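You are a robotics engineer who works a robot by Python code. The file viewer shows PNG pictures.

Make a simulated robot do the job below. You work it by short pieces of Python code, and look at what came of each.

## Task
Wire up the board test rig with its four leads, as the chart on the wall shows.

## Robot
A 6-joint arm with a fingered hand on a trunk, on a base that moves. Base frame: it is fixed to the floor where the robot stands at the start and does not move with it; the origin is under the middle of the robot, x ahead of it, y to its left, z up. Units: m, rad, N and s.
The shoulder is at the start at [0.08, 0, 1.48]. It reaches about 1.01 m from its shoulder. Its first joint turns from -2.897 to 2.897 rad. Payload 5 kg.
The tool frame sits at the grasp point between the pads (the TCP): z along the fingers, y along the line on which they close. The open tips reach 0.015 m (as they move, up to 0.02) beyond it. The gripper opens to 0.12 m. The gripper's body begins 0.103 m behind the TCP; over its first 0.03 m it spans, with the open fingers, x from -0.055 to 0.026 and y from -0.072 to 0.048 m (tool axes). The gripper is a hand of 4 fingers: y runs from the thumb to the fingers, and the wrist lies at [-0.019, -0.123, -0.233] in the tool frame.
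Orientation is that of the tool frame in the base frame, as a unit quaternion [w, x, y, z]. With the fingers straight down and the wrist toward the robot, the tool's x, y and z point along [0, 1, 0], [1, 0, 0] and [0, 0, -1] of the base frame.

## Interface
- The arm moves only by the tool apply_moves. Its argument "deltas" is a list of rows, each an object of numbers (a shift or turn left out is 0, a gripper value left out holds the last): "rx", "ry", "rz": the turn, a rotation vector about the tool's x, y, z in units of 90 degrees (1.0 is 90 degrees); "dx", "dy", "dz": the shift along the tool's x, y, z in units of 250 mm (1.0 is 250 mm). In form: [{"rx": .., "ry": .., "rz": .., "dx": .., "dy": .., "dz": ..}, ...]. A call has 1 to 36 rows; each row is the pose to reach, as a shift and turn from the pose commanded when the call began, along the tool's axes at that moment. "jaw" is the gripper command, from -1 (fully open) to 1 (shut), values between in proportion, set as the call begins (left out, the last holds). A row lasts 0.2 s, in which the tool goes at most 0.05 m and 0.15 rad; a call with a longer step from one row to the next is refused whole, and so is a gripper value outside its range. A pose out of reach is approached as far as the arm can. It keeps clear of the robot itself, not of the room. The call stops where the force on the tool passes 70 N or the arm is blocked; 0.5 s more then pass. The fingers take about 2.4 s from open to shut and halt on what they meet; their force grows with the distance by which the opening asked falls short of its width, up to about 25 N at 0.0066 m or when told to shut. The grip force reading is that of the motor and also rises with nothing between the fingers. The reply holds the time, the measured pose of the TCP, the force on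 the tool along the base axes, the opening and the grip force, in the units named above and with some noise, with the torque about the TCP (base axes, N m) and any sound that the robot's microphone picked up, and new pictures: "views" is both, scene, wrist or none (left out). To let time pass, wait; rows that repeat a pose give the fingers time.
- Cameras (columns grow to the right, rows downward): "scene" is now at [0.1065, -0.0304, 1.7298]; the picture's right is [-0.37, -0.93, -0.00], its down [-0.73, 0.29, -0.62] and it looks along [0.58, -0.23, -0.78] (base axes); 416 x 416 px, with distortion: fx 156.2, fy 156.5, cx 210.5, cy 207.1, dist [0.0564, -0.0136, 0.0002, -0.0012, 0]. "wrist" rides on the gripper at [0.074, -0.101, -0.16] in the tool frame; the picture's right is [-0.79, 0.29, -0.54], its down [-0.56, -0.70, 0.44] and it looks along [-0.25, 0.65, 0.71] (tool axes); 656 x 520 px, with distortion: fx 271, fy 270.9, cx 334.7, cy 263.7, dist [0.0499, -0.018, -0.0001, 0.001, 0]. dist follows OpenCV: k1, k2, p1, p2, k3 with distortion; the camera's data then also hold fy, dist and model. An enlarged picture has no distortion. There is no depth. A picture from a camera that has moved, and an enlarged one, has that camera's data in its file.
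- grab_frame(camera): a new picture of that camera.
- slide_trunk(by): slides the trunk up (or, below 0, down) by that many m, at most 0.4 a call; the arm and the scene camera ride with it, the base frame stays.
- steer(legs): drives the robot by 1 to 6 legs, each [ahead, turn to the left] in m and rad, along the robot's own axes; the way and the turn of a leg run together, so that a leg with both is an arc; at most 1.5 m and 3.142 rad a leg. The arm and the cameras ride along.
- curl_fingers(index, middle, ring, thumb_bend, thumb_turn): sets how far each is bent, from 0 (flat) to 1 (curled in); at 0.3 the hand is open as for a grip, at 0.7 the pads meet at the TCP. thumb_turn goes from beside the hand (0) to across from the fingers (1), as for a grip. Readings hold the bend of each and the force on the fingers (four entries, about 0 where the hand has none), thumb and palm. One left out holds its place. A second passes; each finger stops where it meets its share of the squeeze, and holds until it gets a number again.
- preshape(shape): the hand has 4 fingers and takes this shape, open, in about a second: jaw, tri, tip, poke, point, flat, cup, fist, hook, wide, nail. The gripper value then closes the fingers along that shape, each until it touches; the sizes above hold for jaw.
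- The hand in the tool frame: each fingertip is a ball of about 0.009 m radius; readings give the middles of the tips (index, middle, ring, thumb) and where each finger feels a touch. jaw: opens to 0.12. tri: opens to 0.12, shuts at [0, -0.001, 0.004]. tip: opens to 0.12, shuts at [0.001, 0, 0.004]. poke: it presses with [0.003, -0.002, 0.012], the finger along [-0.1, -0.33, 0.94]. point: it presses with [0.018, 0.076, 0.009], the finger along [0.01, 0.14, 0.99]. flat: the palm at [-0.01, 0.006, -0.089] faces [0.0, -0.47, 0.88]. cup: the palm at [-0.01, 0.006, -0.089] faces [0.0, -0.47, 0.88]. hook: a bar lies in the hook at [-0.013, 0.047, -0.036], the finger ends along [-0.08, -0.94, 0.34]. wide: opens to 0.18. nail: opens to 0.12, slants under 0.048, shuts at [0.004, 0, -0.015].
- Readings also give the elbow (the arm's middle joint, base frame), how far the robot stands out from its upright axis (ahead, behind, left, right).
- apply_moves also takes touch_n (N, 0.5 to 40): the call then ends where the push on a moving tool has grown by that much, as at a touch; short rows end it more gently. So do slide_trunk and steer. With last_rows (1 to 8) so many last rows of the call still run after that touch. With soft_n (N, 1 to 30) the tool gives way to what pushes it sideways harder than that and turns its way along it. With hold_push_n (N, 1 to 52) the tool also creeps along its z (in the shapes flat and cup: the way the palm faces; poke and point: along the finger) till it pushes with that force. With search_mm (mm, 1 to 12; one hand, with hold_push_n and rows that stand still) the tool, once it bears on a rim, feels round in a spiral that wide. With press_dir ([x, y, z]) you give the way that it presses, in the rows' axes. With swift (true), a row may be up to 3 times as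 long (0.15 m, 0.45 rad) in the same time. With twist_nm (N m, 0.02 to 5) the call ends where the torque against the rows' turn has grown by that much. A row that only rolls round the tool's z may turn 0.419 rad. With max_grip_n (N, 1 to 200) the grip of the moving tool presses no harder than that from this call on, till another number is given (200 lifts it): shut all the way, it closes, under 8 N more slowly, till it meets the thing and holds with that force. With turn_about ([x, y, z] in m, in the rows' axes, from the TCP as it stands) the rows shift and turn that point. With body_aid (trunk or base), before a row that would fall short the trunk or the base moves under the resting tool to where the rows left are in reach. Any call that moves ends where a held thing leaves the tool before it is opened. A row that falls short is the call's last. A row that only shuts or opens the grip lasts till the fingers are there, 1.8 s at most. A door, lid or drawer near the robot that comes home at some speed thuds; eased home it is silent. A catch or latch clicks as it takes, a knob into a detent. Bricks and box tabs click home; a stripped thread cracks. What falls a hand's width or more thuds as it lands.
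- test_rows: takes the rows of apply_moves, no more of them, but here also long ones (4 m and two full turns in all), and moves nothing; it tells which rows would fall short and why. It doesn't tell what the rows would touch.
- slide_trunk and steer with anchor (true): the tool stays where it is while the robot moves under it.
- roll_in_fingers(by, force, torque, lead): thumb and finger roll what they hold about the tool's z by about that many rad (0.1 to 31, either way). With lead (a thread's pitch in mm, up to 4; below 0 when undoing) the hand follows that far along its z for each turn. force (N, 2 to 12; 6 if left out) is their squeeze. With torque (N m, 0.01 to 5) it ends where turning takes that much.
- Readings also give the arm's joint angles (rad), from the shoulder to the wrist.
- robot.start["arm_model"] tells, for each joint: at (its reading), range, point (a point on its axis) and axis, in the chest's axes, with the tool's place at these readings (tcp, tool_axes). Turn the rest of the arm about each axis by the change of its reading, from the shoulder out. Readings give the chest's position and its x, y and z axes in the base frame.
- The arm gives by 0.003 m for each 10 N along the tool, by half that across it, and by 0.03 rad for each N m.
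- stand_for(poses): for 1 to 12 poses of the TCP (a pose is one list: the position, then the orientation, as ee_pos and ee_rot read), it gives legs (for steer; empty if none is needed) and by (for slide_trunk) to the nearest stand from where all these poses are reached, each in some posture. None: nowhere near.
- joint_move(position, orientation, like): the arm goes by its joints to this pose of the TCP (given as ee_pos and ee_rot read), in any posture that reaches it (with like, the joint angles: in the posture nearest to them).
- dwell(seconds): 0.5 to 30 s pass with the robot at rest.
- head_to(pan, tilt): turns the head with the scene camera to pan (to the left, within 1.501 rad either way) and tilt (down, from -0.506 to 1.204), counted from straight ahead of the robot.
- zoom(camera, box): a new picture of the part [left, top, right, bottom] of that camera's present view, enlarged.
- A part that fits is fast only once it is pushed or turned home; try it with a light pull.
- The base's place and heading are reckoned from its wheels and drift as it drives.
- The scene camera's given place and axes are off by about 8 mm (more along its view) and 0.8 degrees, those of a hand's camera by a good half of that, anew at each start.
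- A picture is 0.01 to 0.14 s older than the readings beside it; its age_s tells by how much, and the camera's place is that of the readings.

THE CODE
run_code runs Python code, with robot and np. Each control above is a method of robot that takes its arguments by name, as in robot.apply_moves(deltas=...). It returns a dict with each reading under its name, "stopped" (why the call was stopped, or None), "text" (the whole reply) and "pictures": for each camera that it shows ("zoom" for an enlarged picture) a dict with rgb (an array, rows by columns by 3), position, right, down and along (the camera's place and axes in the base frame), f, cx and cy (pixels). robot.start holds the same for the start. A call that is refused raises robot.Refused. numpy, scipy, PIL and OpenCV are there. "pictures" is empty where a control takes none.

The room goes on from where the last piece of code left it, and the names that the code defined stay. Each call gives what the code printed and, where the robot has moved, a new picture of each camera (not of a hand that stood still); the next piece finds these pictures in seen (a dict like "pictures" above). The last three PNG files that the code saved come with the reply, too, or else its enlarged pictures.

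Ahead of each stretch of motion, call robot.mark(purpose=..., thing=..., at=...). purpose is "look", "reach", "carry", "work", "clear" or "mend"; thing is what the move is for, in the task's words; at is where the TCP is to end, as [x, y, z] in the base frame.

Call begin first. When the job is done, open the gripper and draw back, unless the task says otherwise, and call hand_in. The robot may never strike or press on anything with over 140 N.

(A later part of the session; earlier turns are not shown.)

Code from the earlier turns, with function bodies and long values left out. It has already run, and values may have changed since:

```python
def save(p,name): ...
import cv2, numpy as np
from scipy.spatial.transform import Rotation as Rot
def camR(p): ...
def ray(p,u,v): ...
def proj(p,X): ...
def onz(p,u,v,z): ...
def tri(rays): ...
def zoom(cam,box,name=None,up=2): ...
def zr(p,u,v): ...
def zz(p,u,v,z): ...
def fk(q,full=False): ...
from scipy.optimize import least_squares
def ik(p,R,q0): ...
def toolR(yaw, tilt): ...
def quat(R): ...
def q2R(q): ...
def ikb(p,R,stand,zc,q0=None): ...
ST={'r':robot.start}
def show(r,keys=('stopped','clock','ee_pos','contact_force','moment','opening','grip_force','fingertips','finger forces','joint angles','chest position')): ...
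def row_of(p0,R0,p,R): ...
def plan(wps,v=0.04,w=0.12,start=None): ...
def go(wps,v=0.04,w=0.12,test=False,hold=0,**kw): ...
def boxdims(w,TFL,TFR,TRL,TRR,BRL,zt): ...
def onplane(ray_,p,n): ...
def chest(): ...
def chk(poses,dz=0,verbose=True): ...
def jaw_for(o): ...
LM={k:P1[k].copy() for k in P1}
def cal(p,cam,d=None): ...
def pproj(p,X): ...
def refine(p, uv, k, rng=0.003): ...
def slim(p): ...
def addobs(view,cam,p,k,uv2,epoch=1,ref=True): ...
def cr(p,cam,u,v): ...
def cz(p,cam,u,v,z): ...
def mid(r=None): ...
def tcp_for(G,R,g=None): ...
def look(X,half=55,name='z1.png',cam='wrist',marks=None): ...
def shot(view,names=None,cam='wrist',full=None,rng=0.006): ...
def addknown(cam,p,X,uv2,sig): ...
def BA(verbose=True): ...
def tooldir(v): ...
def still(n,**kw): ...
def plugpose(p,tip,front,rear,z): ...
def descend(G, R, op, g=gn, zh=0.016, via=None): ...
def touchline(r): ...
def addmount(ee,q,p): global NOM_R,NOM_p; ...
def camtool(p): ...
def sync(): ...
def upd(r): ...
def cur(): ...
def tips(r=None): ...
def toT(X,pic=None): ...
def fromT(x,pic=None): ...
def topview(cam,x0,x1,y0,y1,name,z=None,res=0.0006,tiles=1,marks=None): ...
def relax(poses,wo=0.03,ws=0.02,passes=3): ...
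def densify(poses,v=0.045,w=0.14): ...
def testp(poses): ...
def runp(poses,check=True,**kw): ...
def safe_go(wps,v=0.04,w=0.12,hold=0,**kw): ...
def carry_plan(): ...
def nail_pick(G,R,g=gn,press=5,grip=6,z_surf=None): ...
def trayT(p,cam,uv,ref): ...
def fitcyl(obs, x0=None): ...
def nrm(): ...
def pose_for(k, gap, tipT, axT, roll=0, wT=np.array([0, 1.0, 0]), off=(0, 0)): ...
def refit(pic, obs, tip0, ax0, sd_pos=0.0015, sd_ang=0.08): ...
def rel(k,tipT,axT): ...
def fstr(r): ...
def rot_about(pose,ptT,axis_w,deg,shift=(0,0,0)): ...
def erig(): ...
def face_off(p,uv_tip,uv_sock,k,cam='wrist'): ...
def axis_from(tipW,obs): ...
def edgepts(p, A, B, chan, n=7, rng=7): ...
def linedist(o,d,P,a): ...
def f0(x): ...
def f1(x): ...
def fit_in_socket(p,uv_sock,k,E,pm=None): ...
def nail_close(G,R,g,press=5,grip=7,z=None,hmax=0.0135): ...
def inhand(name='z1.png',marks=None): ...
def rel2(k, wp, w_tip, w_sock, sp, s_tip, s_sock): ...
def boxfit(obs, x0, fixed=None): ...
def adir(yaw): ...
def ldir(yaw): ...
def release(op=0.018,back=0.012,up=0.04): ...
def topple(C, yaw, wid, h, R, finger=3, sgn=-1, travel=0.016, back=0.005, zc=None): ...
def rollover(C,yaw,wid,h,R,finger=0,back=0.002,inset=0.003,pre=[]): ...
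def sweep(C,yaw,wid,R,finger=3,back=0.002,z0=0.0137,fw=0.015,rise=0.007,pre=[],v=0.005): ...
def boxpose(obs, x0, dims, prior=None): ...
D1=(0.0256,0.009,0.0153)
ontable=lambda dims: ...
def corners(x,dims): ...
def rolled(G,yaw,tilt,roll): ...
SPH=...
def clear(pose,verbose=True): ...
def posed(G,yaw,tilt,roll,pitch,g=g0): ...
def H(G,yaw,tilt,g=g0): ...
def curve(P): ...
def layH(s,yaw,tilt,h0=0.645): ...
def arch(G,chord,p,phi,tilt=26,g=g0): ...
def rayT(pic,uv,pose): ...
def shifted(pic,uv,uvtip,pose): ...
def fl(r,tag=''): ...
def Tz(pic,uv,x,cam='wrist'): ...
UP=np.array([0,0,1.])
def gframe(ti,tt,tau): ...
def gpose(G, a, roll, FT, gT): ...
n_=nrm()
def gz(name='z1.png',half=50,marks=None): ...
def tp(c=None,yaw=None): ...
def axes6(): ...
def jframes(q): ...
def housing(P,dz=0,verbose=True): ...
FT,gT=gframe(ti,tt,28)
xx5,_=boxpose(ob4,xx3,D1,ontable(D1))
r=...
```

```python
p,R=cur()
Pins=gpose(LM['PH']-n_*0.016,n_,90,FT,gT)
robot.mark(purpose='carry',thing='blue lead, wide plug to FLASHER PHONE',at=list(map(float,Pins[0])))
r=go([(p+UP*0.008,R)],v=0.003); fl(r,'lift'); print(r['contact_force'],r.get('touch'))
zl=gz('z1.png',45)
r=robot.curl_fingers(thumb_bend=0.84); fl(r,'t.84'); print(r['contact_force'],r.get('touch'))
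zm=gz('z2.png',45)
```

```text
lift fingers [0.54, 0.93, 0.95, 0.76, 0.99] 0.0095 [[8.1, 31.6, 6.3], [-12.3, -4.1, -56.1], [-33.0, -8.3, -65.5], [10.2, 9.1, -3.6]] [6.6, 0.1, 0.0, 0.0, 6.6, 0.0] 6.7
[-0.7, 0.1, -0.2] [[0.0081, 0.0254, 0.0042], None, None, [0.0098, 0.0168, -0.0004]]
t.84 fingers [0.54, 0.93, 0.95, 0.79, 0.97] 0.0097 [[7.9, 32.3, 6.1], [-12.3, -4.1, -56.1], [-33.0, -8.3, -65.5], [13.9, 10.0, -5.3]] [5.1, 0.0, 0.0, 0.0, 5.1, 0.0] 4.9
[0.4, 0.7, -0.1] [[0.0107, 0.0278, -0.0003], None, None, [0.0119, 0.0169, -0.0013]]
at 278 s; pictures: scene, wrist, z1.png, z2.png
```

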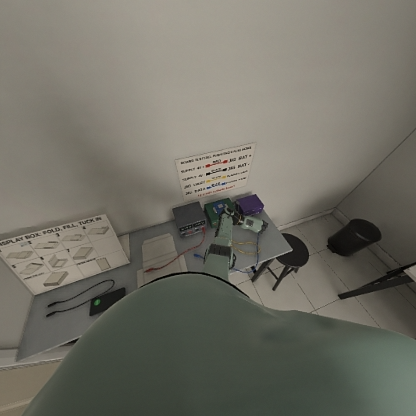

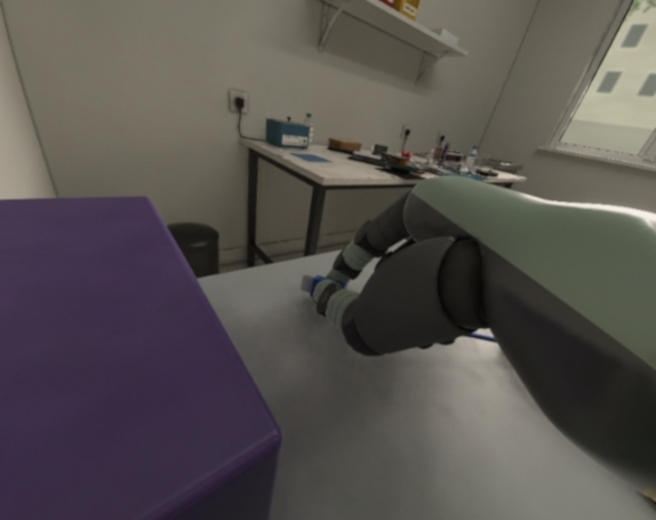

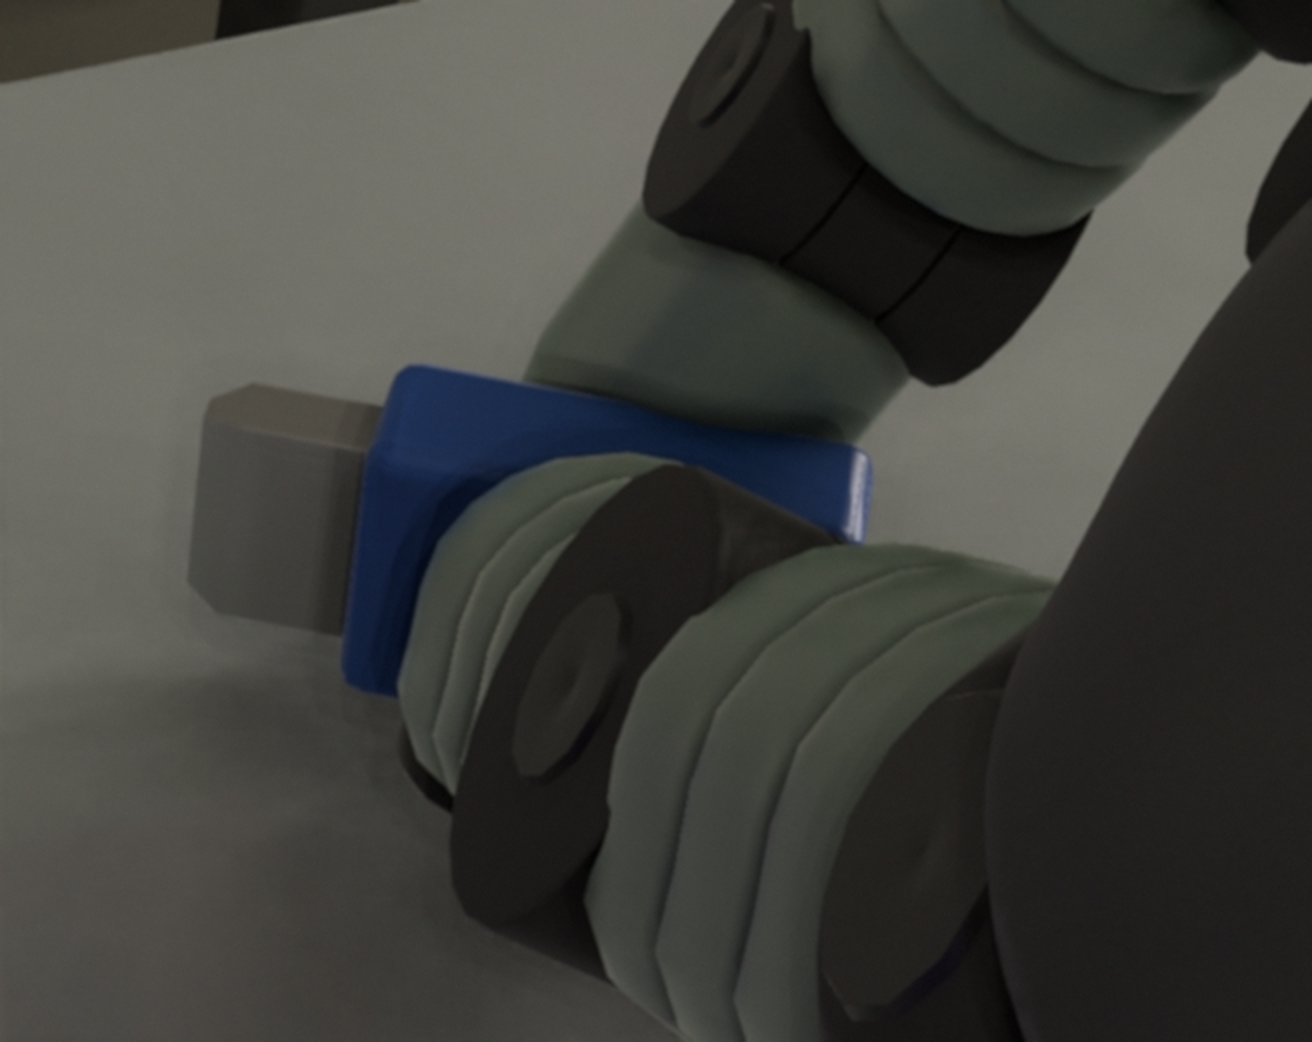

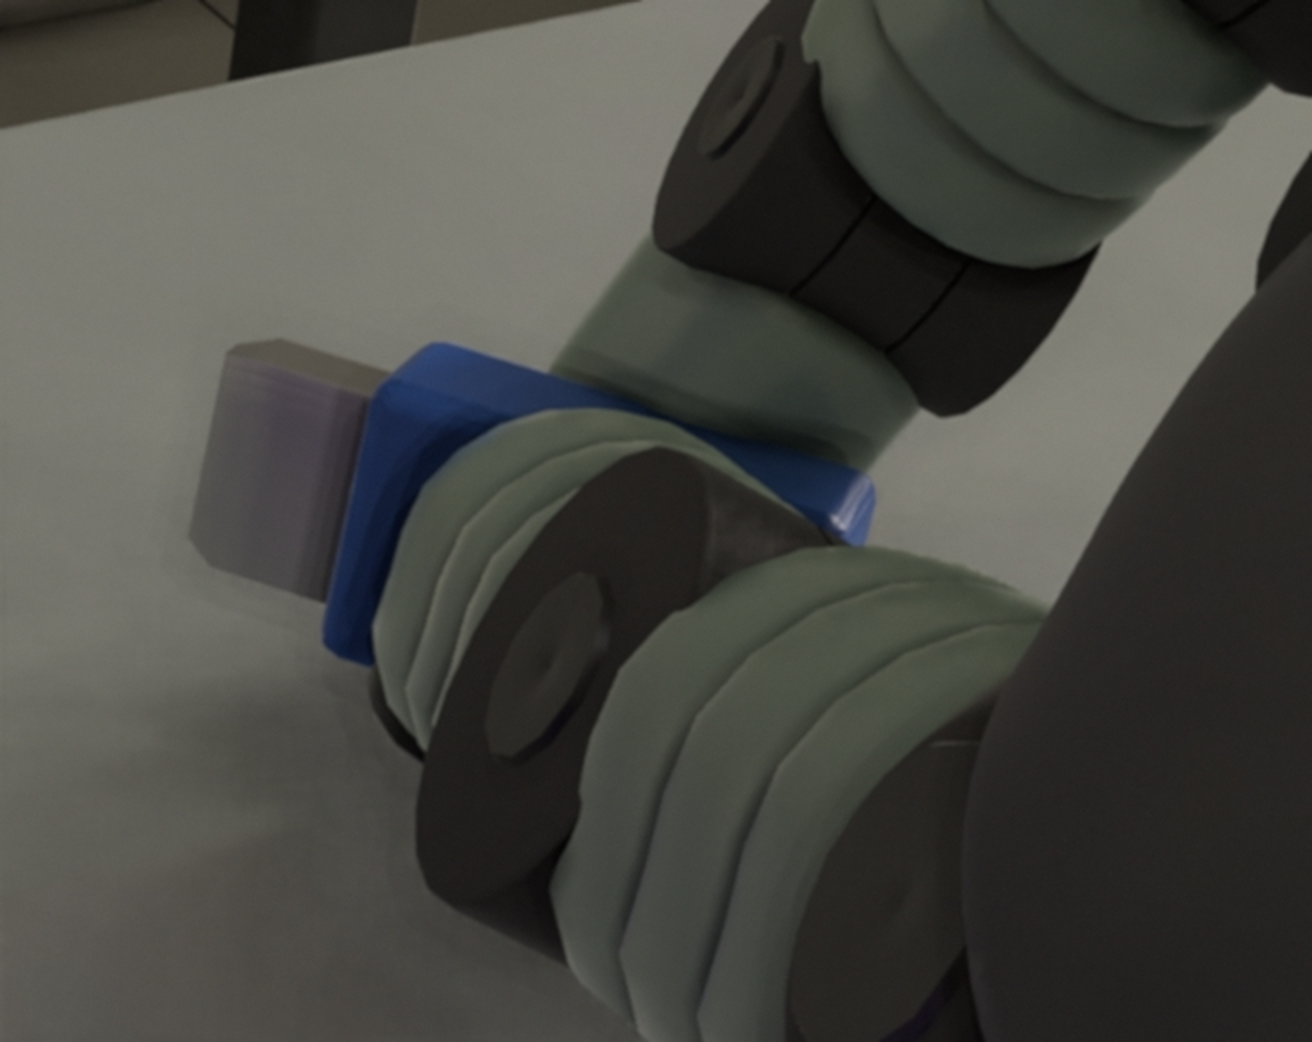

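```python
def fit_hand(ob,dims,x0T=None,pinch=True,verbose=True):
    """box pose in the tool frame from wrist (and scene) corners; pinch midplane prior"""
    p,R=cur(); f=np.array(ST['r']['fingertips']); d=f[0]-f[3]; d/=np.linalg.norm(d)
    mid=(f[0]+f[3])/2+d*0.001
    Rb0=np.c_[FT[:,0],-FT[:,1],-FT[:,2]] if x0T is None else x0T[1]
    c0=mid if x0T is None else x0T[0]
    rays=[]
    for pic,cam,uv,sg in ob:
        c,dv=cr(pic,cam,*uv)
        cT=toT(c,pic); dT=toT(c+dv*0.2,pic)-cT; dT/=np.linalg.norm(dT)
        rays.append((cT,dT,np.array(sg,float)))
    def res(x):
        Rb=Rot.from_rotvec(x[3:]).as_matrix()@Rb0; o=[]
        for cT,dT,sg in rays:
            X=x[:3]+Rb@(sg*np.array(dims)/2); e=X-cT; o+=list((e-dT*(e@dT))*1e3)
        if pinch: o.append(((x[:3]-mid)@Rb[:,1])*1e3*0.3)
        return np.array(o)
    s=least_squares(res,np.r_[c0,0,0,0],x_scale=[1e-3]*3+[0.05]*3)
    Rb=Rot.from_rotvec(s.x[3:]).as_matrix()@Rb0; c=s.x[:3]
    if verbose:
        print('centre',(c*1e3).round(1),'axis',Rb[:,0].round(3),'normal',(-Rb[:,1]).round(3),'d',d.round(3),'rms %.2f'%np.sqrt(np.mean(s.fun**2)))
        print(' index in plug',((f[0]-c)@Rb*1e3).round(1),'thumb',((f[3]-c)@Rb*1e3).round(1))
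    return c,Rb
print(type(cr(zm,'wrist',400,400)), cr(zm,'wrist',400,400))
obm=[(zm,'wrist',(438,339),(1,-1,1)),(zm,'wrist',(374,392),(1,1,1)),(zm,'wrist',(320,652),(1,1,-1)),(zm,'wrist',(878,474),(-1,-1,1)),(zm,'wrist',(846,528),(-1,1,1))]
cT,RbT=fit_hand(obm,D1)
obl=[(zl,'wrist',(405,361),(1,-1,1)),(zl,'wrist',(367,450),(1,1,1)),(zl,'wrist',(340,686),(1,1,-1)),(zl,'wrist',(874,447),(-1,-1,1))]
fit_hand(obl,D1)
print(FT.T)
```

```text
<class 'tuple'> (array([ 0.8379, -0.7885,  0.9546]), array([-0.5796, -0.6105, -0.5398]))
centre [11.1 20.4  5. ] axis [0.841 0.046 0.538] normal [-0.311  0.855  0.414] d [-0.233  0.866  0.443] rms 0.13
 index in plug [ -1.6 -11.6   3.9] thumb [-3.7 14.   3.4]
centre [ 8.8 20.   6.6] axis [ 0.858 -0.119  0.5  ] normal [-0.066  0.939  0.337] d [-0.233  0.866  0.443] rms 0.06
 index in plug [ -2.5 -11.5   3.9] thumb [-0.4 13.7  8.9]
[[ 0.8791 -0.0934  0.4673]
 [-0.0928  0.9283  0.3602]
 [-0.4674 -0.36    0.8074]]
at 278 s; pictures: none, as the robot has not moved
```

```python
def setgrip(cT,RbT):
    global FT2,gT2
    FT2=np.c_[RbT[:,0],-RbT[:,1],-RbT[:,2]]; gT2=cT.copy()
    f=np.array(ST['r']['fingertips'])
    SPH['iTip']=(tuple(f[0]),0.009); SPH['tTip']=(tuple(f[3]),0.009)
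setgrip(cT,RbT)
BL={'b1':0.009,'b2':0.0063,'y':0.013}
def ipose(k,gap,dims,bl,off=(0,0),roll=90,yaw=0,pitch=0):
    """blade tip 'gap' before the face; off=(right,up)"""
    rt=np.cross(n_,UP)
    a=Rot.from_rotvec(UP*np.radians(yaw)).apply(Rot.from_rotvec(rt*np.radians(pitch)).apply(n_))
    tip=LM[k]-n_*gap+rt*off[0]+UP*off[1]
    return gpose(tip-a*(dims[0]/2+bl),a,roll,FT2,gT2)
Pend=ipose('PH',-0.009,D1,0.009); clear(Pend); print()
for dz in (0,-0.05,-0.1,-0.15): chk([Pend],dz=dz)
p,R=cur(); Gc=p+R@gT2
Pso=ipose('PH',0.020,D1,0.009,off=(0,0.008))
Gs=Pso[0]+Pso[1]@gT2
car=[gpose(Gc+UP*0.035+np.array([0,0,0]),adir(-35),15,FT2,gT2),gpose((Gc+Gs)/2+UP*0.045,adir(-18),55,FT2,gT2),Pso]
pc=plan(car,v=0.03,w=0.12)
for dz in (0,-0.05,-0.1,-0.15): chk(pc,dz=dz)
for P in pc[::2]: clear(P); housing(P,dz=-0.1)
```

```text
table iDIP 11  box iTip 5 
n 1 worst 0.0387 min [ 1.11  0.98  0.21  0.58 -1.2   0.71] max [ 1.11  0.98  0.21  0.58 -1.2   0.71] end [ 1.11  0.98  0.21  0.58 -1.2   0.71]
n 1 worst 0.0214 min [ 1.11  1.04  0.21  0.58 -1.29  0.74] max [ 1.11  1.04  0.21  0.58 -1.29  0.74] end [ 1.11  1.04  0.21  0.58 -1.29  0.74]
n 1 worst 0.0065 min [ 1.11  1.1   0.21  0.57 -1.37  0.76] max [ 1.11  1.1   0.21  0.57 -1.37  0.76] end [ 1.11  1.1   0.21  0.57 -1.37  0.76]
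n 1 worst 0.0 min [ 1.11  1.03  0.5   0.56 -1.57  0.88] max [ 1.11  1.03  0.5   0.56 -1.57  0.88] end [ 1.11  1.03  0.5   0.56 -1.57  0.88]
n 17 worst 0.0268 min [ 0.57  0.19  0.21 -1.13 -1.38  0.68] max [ 1.14  0.99  1.54  0.58 -1.    2.3 ] end [ 1.14  0.98  0.21  0.58 -1.25  0.68]
n 17 worst 0.0098 min [ 0.57  0.19  0.21 -1.1  -1.52  0.7 ] max [ 1.15  1.05  1.66  0.57 -1.1   2.13] end [ 1.15  1.05  0.21  0.57 -1.33  0.7 ]
n 17 worst 0.0 min [ 0.57  0.21  0.47 -1.08 -1.64  0.81] max [ 1.15  0.99  1.76  0.56 -1.2   1.99] end [ 1.15  0.99  0.47  0.56 -1.53  0.81]
n 17 worst 0.0 min [ 0.57  0.23  0.71 -1.08 -1.75  0.91] max [ 1.15  0.95  1.85  0.57 -1.29  1.86] end [ 1.15  0.95  0.71  0.57 -1.69  0.91]
table iTip 14  box wrist 40 wrist [ 0.783 -0.669  0.975] table 98 boxes [ 62.  34. 131.]
table iTip 34  box tMCP 74 wrist [ 0.72  -0.661  0.998] table 121 boxes [100.  91. 162.]
table iTip 47  box tIP 85 wrist [ 0.672 -0.676  1.031] table 155 boxes [164. 147. 190.]
table iTip 56  box tTip 81 wrist [ 0.643 -0.72   1.078] table 210 boxes [228. 197. 216.]
table iTip 61  box tTip 73 wrist [ 0.62  -0.773  1.109] table 251 boxes [285. 236. 242.]
table iTip 59  box iTip 63 wrist [ 0.601 -0.833  1.121] table 259 boxes [338. 263. 262.]
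table iDIP 49  box iTip 52 wrist [ 0.597 -0.901  1.119] table 251 boxes [389. 285. 266.]
table iDIP 31  box iTip 41 wrist [ 0.599 -0.969  1.098] table 225 boxes [436. 303. 251.]
table iDIP 19  box iTip 34 wrist [ 0.603 -1.007  1.077] table 203 boxes [464. 314. 235.]
at 278 s; pictures: none, as the robot has not moved
```

```python
r=runp(pc[:9]); fl(r,'half'); print(r['stopped'],r['contact_force'])
if r['finger forces'][0]>2:
    r=robot.slide_trunk(by=-0.16,anchor=True); fl(r,'trunk'); print(r['stopped'],r['chest position'],r['ee_pos'])
    ST['pose']=None if False else ST['pose']
    print(cur()[0], pc[8][0])
zn=gz('z1.png',50)
```

```text
half fingers [0.54, 0.93, 0.95, 0.79, 0.97] 0.0099 [[8.3, 30.8, 6.4], [-12.3, -4.1, -56.1], [-33.0, -8.3, -65.5], [15.5, 9.5, -4.9]] [5.1, 0.0, 0.0, 0.0, 5.0, 0.1] 4.5
None [0.0, -0.3, 0.2]
trunk fingers [0.54, 0.93, 0.95, 0.79, 0.97] 0.0099 [[8.3, 30.8, 6.4], [-12.3, -4.1, -56.1], [-33.0, -8.3, -65.5], [15.5, 9.5, -4.9]] [5.0, 0.0, 0.0, 0.1, 4.9, 0.0] 4.4
None [0.2607, -0.3617, 1.2855] [0.7262, -0.893, 0.8995]
[ 0.7253 -0.8925  0.8992] [ 0.7252 -0.892   0.8982]
at 283 s; pictures: scene, wrist, z1.png
```

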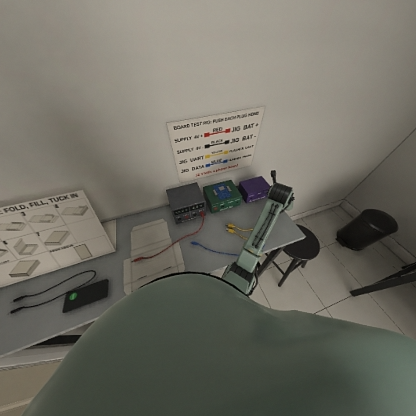

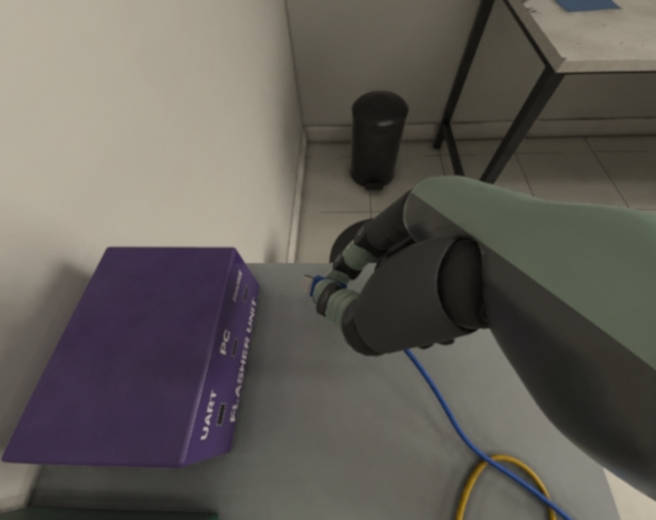

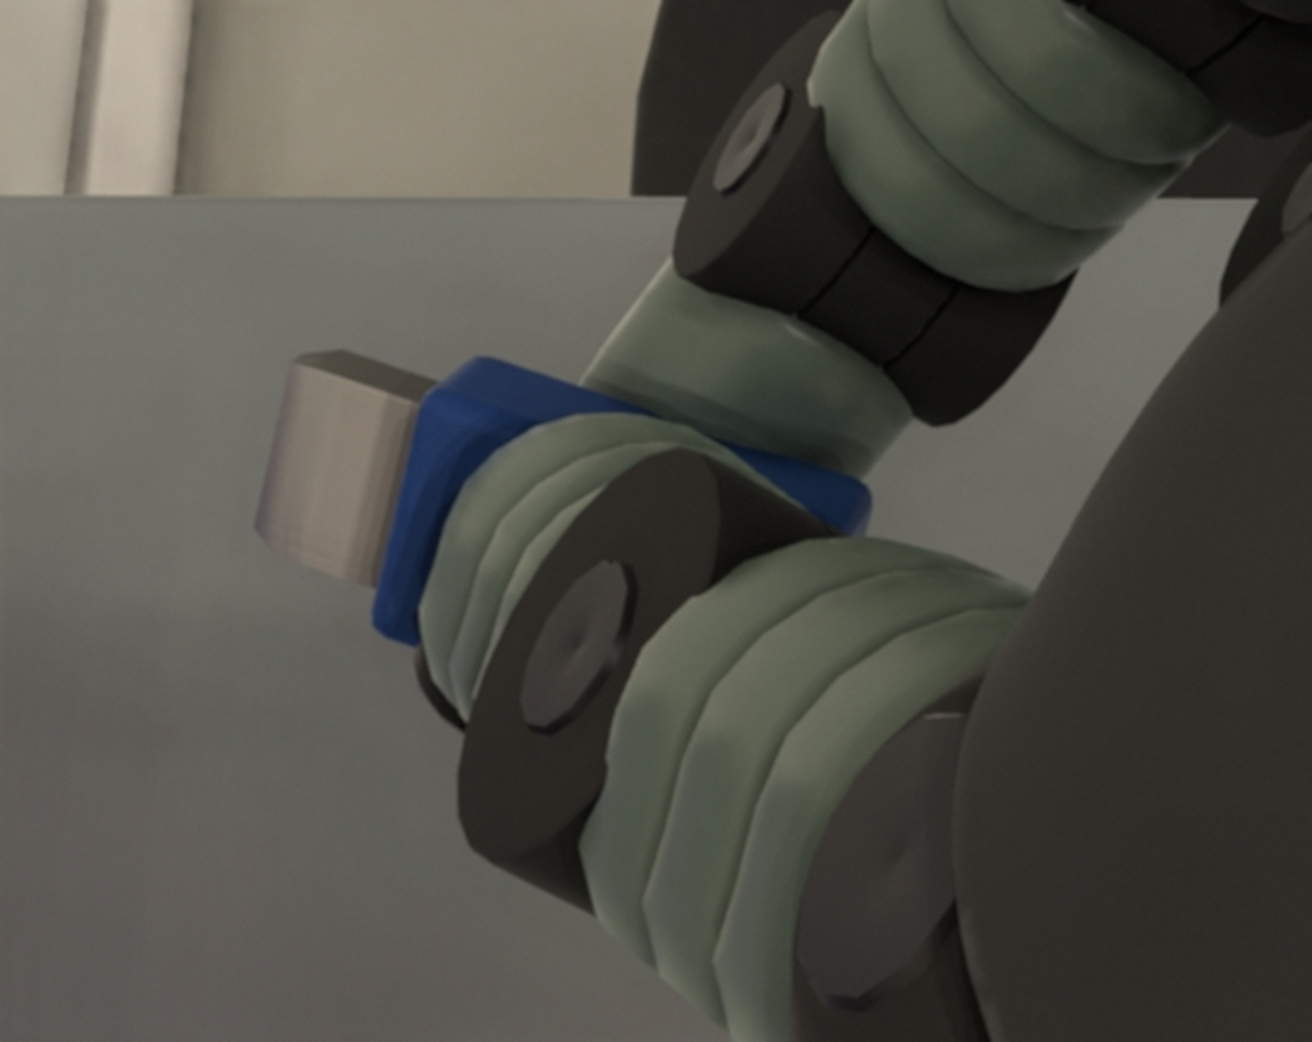

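```python
obn=[(zn,'wrist',(484,353),(1,-1,1)),(zn,'wrist',(423,396),(1,1,1)),(zn,'wrist',(369,632),(1,1,-1)),(zn,'wrist',(875,485),(-1,-1,1))]
cT,RbT=fit_hand(obn,D1,(cT,RbT)); setgrip(cT,RbT)
Pso=ipose('PH',0.016,D1,0.009,off=(0,0.004))
pc=plan([Pso],v=0.025,w=0.12); chk(pc); chk([ipose('PH',-0.009,D1,0.009)])
for P in pc[-3:]: clear(P); print()
r=runp(pc+[pc[-1]]); fl(r,'standoff'); print(r['stopped'],r['contact_force'],r.get('touch'))
p,R=cur(); Xm=(p+R@gT2+LM['PH'])/2
zo=look(Xm,50,'z1.png','wrist',[LM['PH']])
so=look(Xm,13,'z2.png','scene',[LM['PH']])
```

```text
centre [11.4 19.7  4.8] axis [0.819 0.112 0.563] normal [-0.372  0.85   0.373] d [-0.286  0.846  0.449] rms 0.12
 index in plug [ -0.4 -11.2   3.2] thumb [-3.3 13.8  3.7]
n 9 worst 0.0 min [ 0.96  0.45  0.72 -0.03 -1.72  0.88] max [ 1.16  0.93  1.77  0.63 -1.62  1.15] end [ 1.16  0.93  0.72  0.63 -1.67  0.88]
n 1 worst 0.0 min [ 1.13  0.99  0.57  0.63 -1.58  0.86] max [ 1.13  0.99  0.57  0.63 -1.58  0.86] end [ 1.13  0.99  0.57  0.63 -1.58  0.86]
table iDIP 21  box iTip 36 
table iDIP 16  box iTip 31 
table iDIP 13  box iTip 29 
standoff fingers [0.54, 0.93, 0.95, 0.79, 0.97] 0.0094 [[8.3, 30.8, 6.4], [-12.3, -4.1, -56.1], [-33.0, -8.3, -65.5], [15.5, 9.5, -4.9]] [5.0, 0.0, 0.1, 0.0, 4.8, 0.0] 5.1
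None [-0.3, 0.0, -0.6] [[0.0112, 0.0273, 0.0002], None, None, [0.0118, 0.0172, -0.0019]]
at 285 s; pictures: scene, wrist, z1.png, z2.png
```

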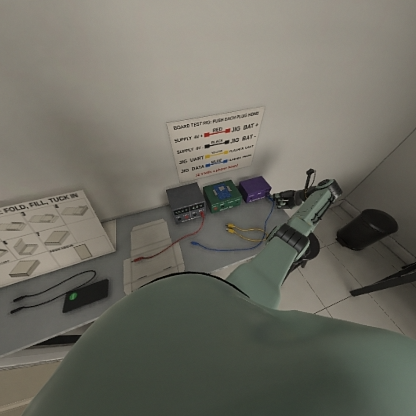

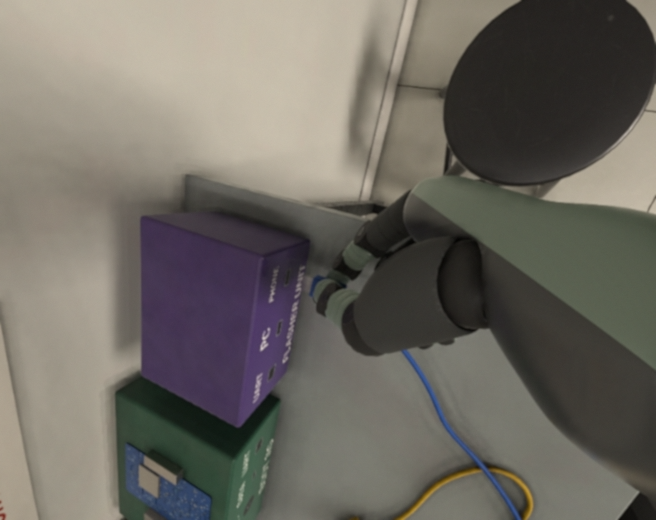

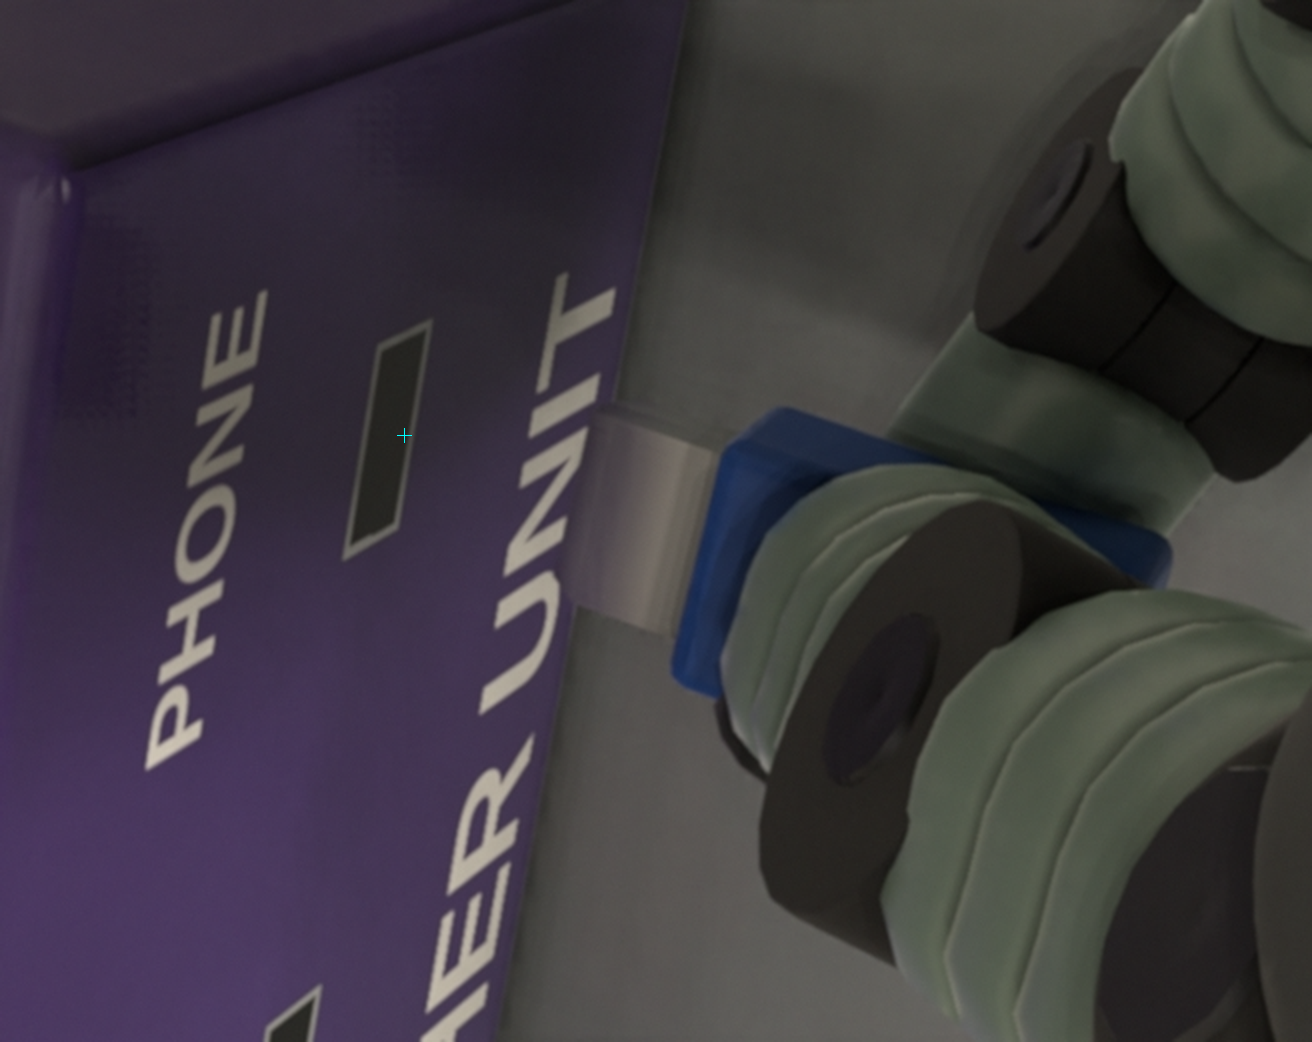

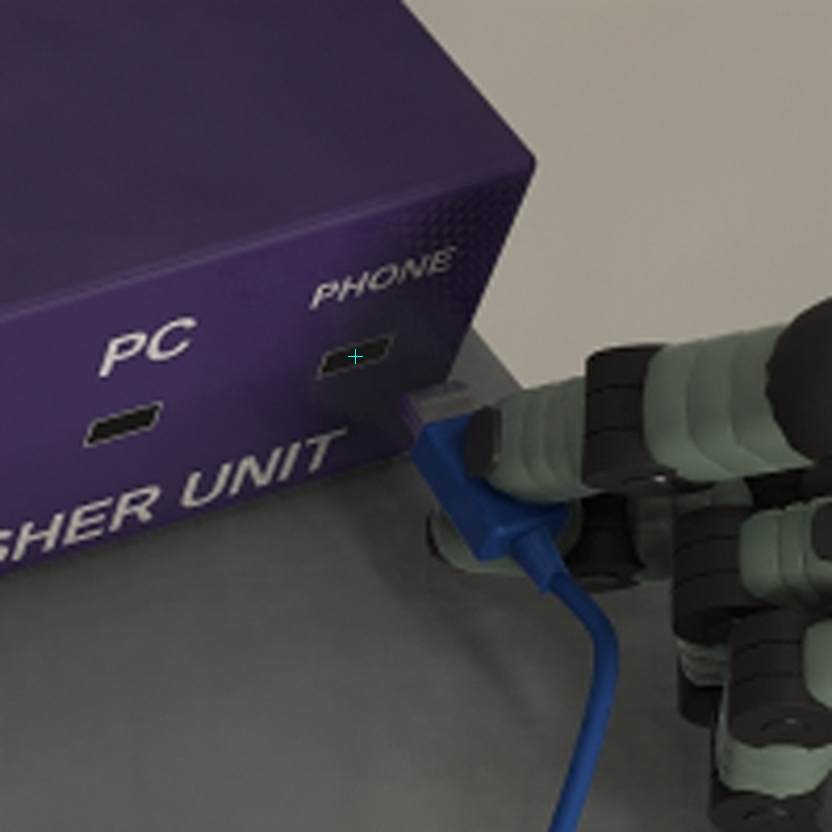

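```python
def fit_sock(k,socks,ob,dims,bl,verbose=True,pin=0.0):
    """socks: {id(pic):(pic,cam,uv)}; each camera is shifted so that its socket ray hits LM[k]"""
    sh={}
    for pic,cam,uv in socks:
        c,d=cr(pic,cam,*uv); e=LM[k]-c; sh[id(pic)]=e-d*(e@d)
        if verbose: print(cam,'shift',(sh[id(pic)]*1e3).round(1))
    p,R=cur(); c0=p+R@gT2; Rb0=R@np.c_[FT2[:,0],-FT2[:,1],-FT2[:,2]]
    rays=[]
    for pic,cam,uv,sg in ob:
        c,d=cr(pic,cam,*uv)
        sg=np.array(sg,float)
        loc=sg*np.array(dims)/2 if np.abs(sg).max()>0.5 else sg
        rays.append((c+sh[id(pic)],d,loc,1.0 if cam=='wrist' else 0.45))
    def res(x):
        Rb=Rot.from_rotvec(x[3:]).as_matrix()@Rb0; o=[]
        for c,d,loc,w in rays:
            e=x[:3]+Rb@loc-c; o+=list((e-d*(e@d))*1e3*w)
        o+=list((x[:3]-c0)*1e3*0.02)+list(x[3:]*pin)
        return np.array(o)
    s=least_squares(res,np.r_[c0,0,0,0],x_scale=[1e-3]*3+[0.05]*3)
    Rb=Rot.from_rotvec(s.x[3:]).as_matrix()@Rb0; c=s.x[:3]
    a=Rb[:,0]; rt=np.cross(n_,UP); tip=c+a*(dims[0]/2+bl); e=tip-LM[k]
    out=dict(gap=-e@n_*1e3,right=e@rt*1e3,up=e[2]*1e3,yaw=-np.degrees(np.arcsin(a@rt)),pitch=np.degrees(np.arcsin(a[2])),roll=np.degrees(np.arcsin(Rb[:,1]@rt)))
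    if verbose:
        print({k_:round(float(v),1) for k_,v in out.items()},'rms %.2f'%np.sqrt(np.mean(s.fun**2)))
        print(' res',[round(float(np.linalg.norm(s.fun[3*i:3*i+3])),2) for i in range(len(rays))])
    return (c-p)@R, R.T@Rb, out
socks=[(zo,'wrist',(388,438)),(so,'scene',(356,356))]
obo=[(zo,'wrist',(779,403),(1,-1,1)),(zo,'wrist',(721,448),(1,1,1)),(zo,'wrist',(668,681),(1,1,-1)),(zo,'wrist',(1177,540),(-1,-1,1)),
 (so,'scene',(425,423),(1,1,-1)),(so,'scene',(410,450),(1,-1,-1)),(so,'scene',(497,531),(-1,1,-1)),(so,'scene',(481,564),(-1,-1,-1)),(so,'scene',(571,506),(-1,1,1))]
c2_,R2_,o=fit_sock('PH',socks,obo,D1,0.009)
print((c2_*1e3).round(1),R2_[:,0].round(3),(-R2_[:,1]).round(3))
fit_hand(obo[:4],D1,(cT,RbT))
```

```text
wrist shift [-0.8 -0.2 -0.5]
scene shift [ 0.2  0.2 -0. ]
{'gap': 15.9, 'right': 3.5, 'up': 5.6, 'yaw': -2.4, 'pitch': 3.1, 'roll': -1.4} rms 0.13
 res [0.26, 0.12, 0.17, 0.21, 0.07, 0.36, 0.08, 0.11, 0.48]
[11.2 19.7  3.7] [0.854 0.085 0.514] [-0.316  0.869  0.381]
centre [11.6 19.7  4.8] axis [0.84  0.096 0.534] normal [-0.337  0.864  0.374] d [-0.286  0.846  0.449] rms 0.06
 index in plug [ -0.9 -11.3   2.9] thumb [-2.9 13.7  3.9]
at 285 s; pictures: none, as the robot has not moved
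```

```python
setgrip(c2_,R2_)
P3=ipose('PH',0.003,D1,0.009)
pc=plan([P3],v=0.008,w=0.04); chk(pc); clear(P3); print()
r=runp(pc+[pc[-1]]); fl(r,'pre'); print(r['stopped'],r['contact_force'],r.get('touch'))
def two(k,hw=32,hs=11):
    p,R=cur(); Xm=(p+R@gT2)*0.6+LM[k]*0.4
    return look(Xm,hw,'z1.png','wrist'),look(Xm,hs,'z2.png','scene')
zp,sp=two('PH')
```

```text
n 4 worst 0.0 min [ 1.13  0.96  0.4   0.59 -1.65  0.81] max [ 1.16  1.09  0.66  0.62 -1.58  0.87] end [ 1.13  1.09  0.4   0.59 -1.58  0.81]
table iDIP 9  box iTip 16 
pre fingers [0.54, 0.93, 0.95, 0.79, 0.97] 0.0094 [[8.3, 30.8, 6.4], [-12.3, -4.1, -56.1], [-33.0, -8.3, -65.5], [15.5, 9.5, -4.9]] [5.0, 0.0, 0.1, 0.0, 4.8, 0.0] 4.8
None [0.2, 0.1, -0.4] [[0.0108, 0.0273, 0.0002], None, None, [0.0117, 0.017, -0.0019]]
at 287 s; pictures: scene, wrist, z1.png, z2.png
```

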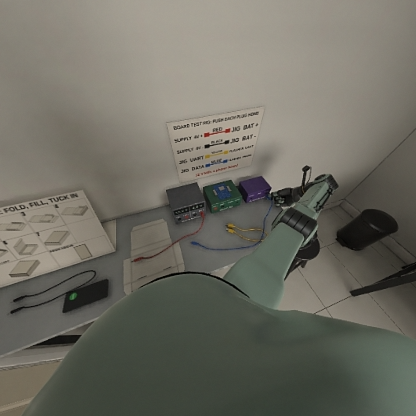

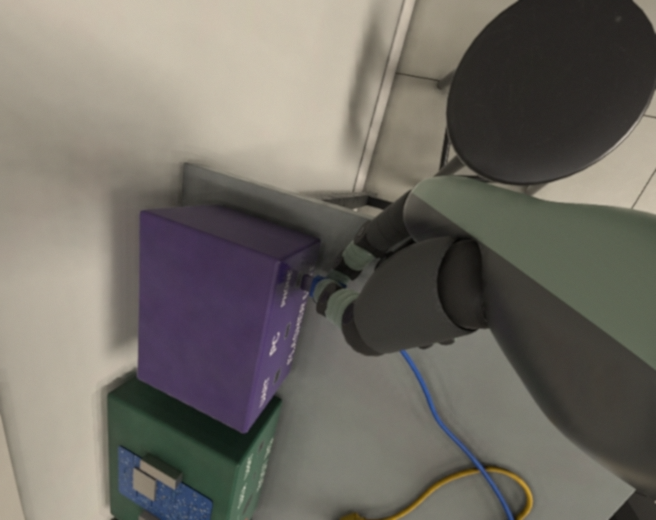

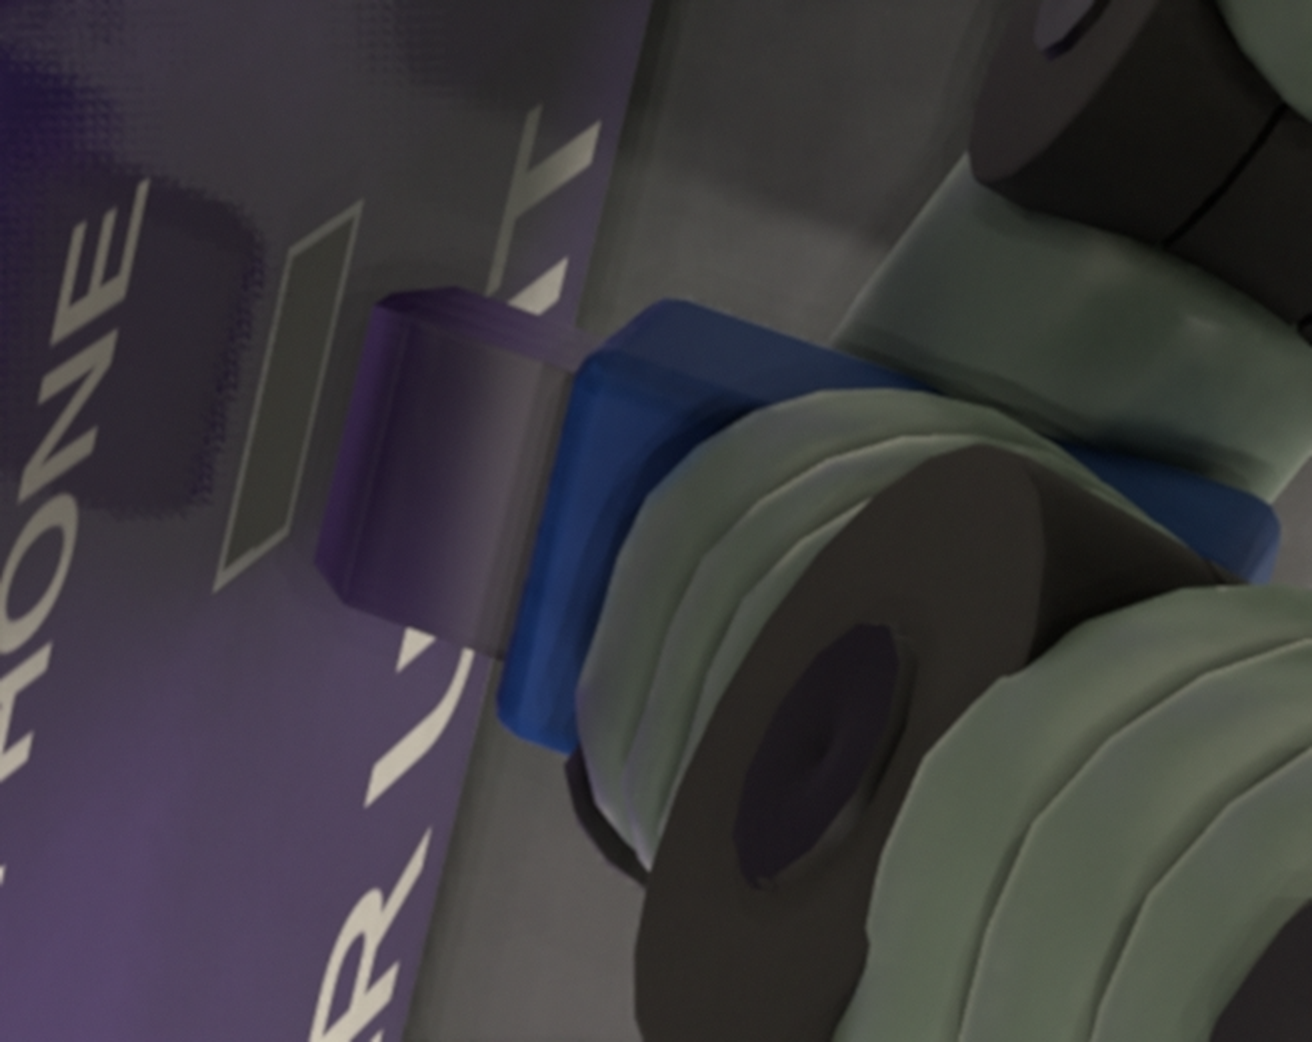

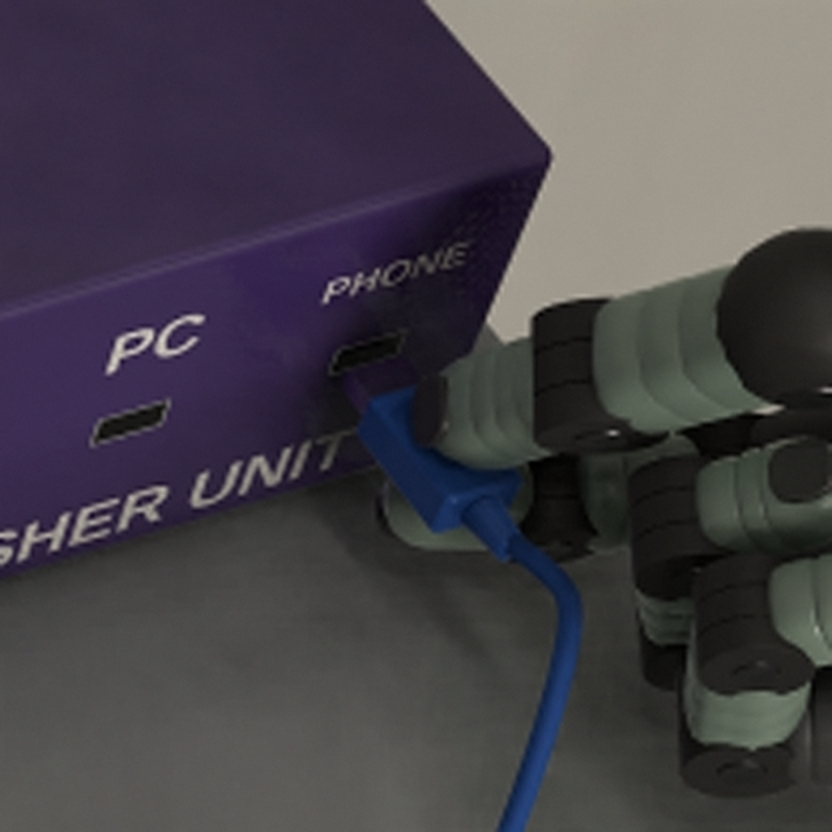

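```python
socks=[(zp,'wrist',(288,393)),(sp,'scene',(368,352))]
obp=[(zp,'wrist',(668,294),(1,-1,1)),(zp,'wrist',(579,362),(1,1,1)),(zp,'wrist',(493,723),(1,1,-1)),(zp,'wrist',(1287,511),(-1,-1,1)),
 (sp,'scene',(370,401),(1,1,-1)),(sp,'scene',(356,430),(1,-1,-1)),(sp,'scene',(447,499),(-1,1,-1)),(sp,'scene',(432,534),(-1,-1,-1)),(sp,'scene',(521,474),(-1,1,1))]
c3_,R3_,o=fit_sock('PH',socks,obp,D1,0.009)
print((c3_*1e3).round(1),R3_[:,0].round(3),(-R3_[:,1]).round(3))
```

```text
wrist shift [ 0.4 -0.3  0.1]
scene shift [-0.   0.2 -0.2]
{'gap': 2.9, 'right': -0.8, 'up': -1.4, 'yaw': -0.0, 'pitch': -0.3, 'roll': -0.3} rms 0.12
 res [0.2, 0.08, 0.11, 0.21, 0.25, 0.26, 0.2, 0.22, 0.42]
[11.9 20.5  5.8] [0.855 0.094 0.51 ] [-0.321  0.868  0.379]
at 287 s; pictures: none, as the robot has not moved
```

```python
RT=np.cross(n_,UP)
def nudge(fw=0,right=0,up=0,v=0.002,hold=1,**kw):
    p,R=cur()
    r=go([(p+n_*fw*1e-3+RT*right*1e-3+UP*up*1e-3,R)],v=v,hold=hold,**kw)
    F=np.array(r['contact_force']); print(r['stopped'],'F fw %.1f right %.1f up %.1f'%(F@n_,F@RT,F[2]),'moved',(np.array([(np.array(r['ee_pos'])-p)@d for d in (n_,RT,UP)])*1e3).round(1),r['finger forces'],(np.array(r['fingertips'])[[0,3]]*1e3).round(1).tolist(),r.get('sound'))
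    return r
r=nudge(1.7,0.8,1.3)
zq,sq=two('PH')
```

```text
None F fw -0.1 right 0.9 up 0.5 moved [ 2.5 -0.7  1. ] [5.0, 0.0, 0.0, 0.0, 4.9, 0.1] [[8.3, 30.8, 6.4], [15.5, 9.5, -4.9]] None
at 288 s; pictures: scene, wrist, z1.png, z2.png
```

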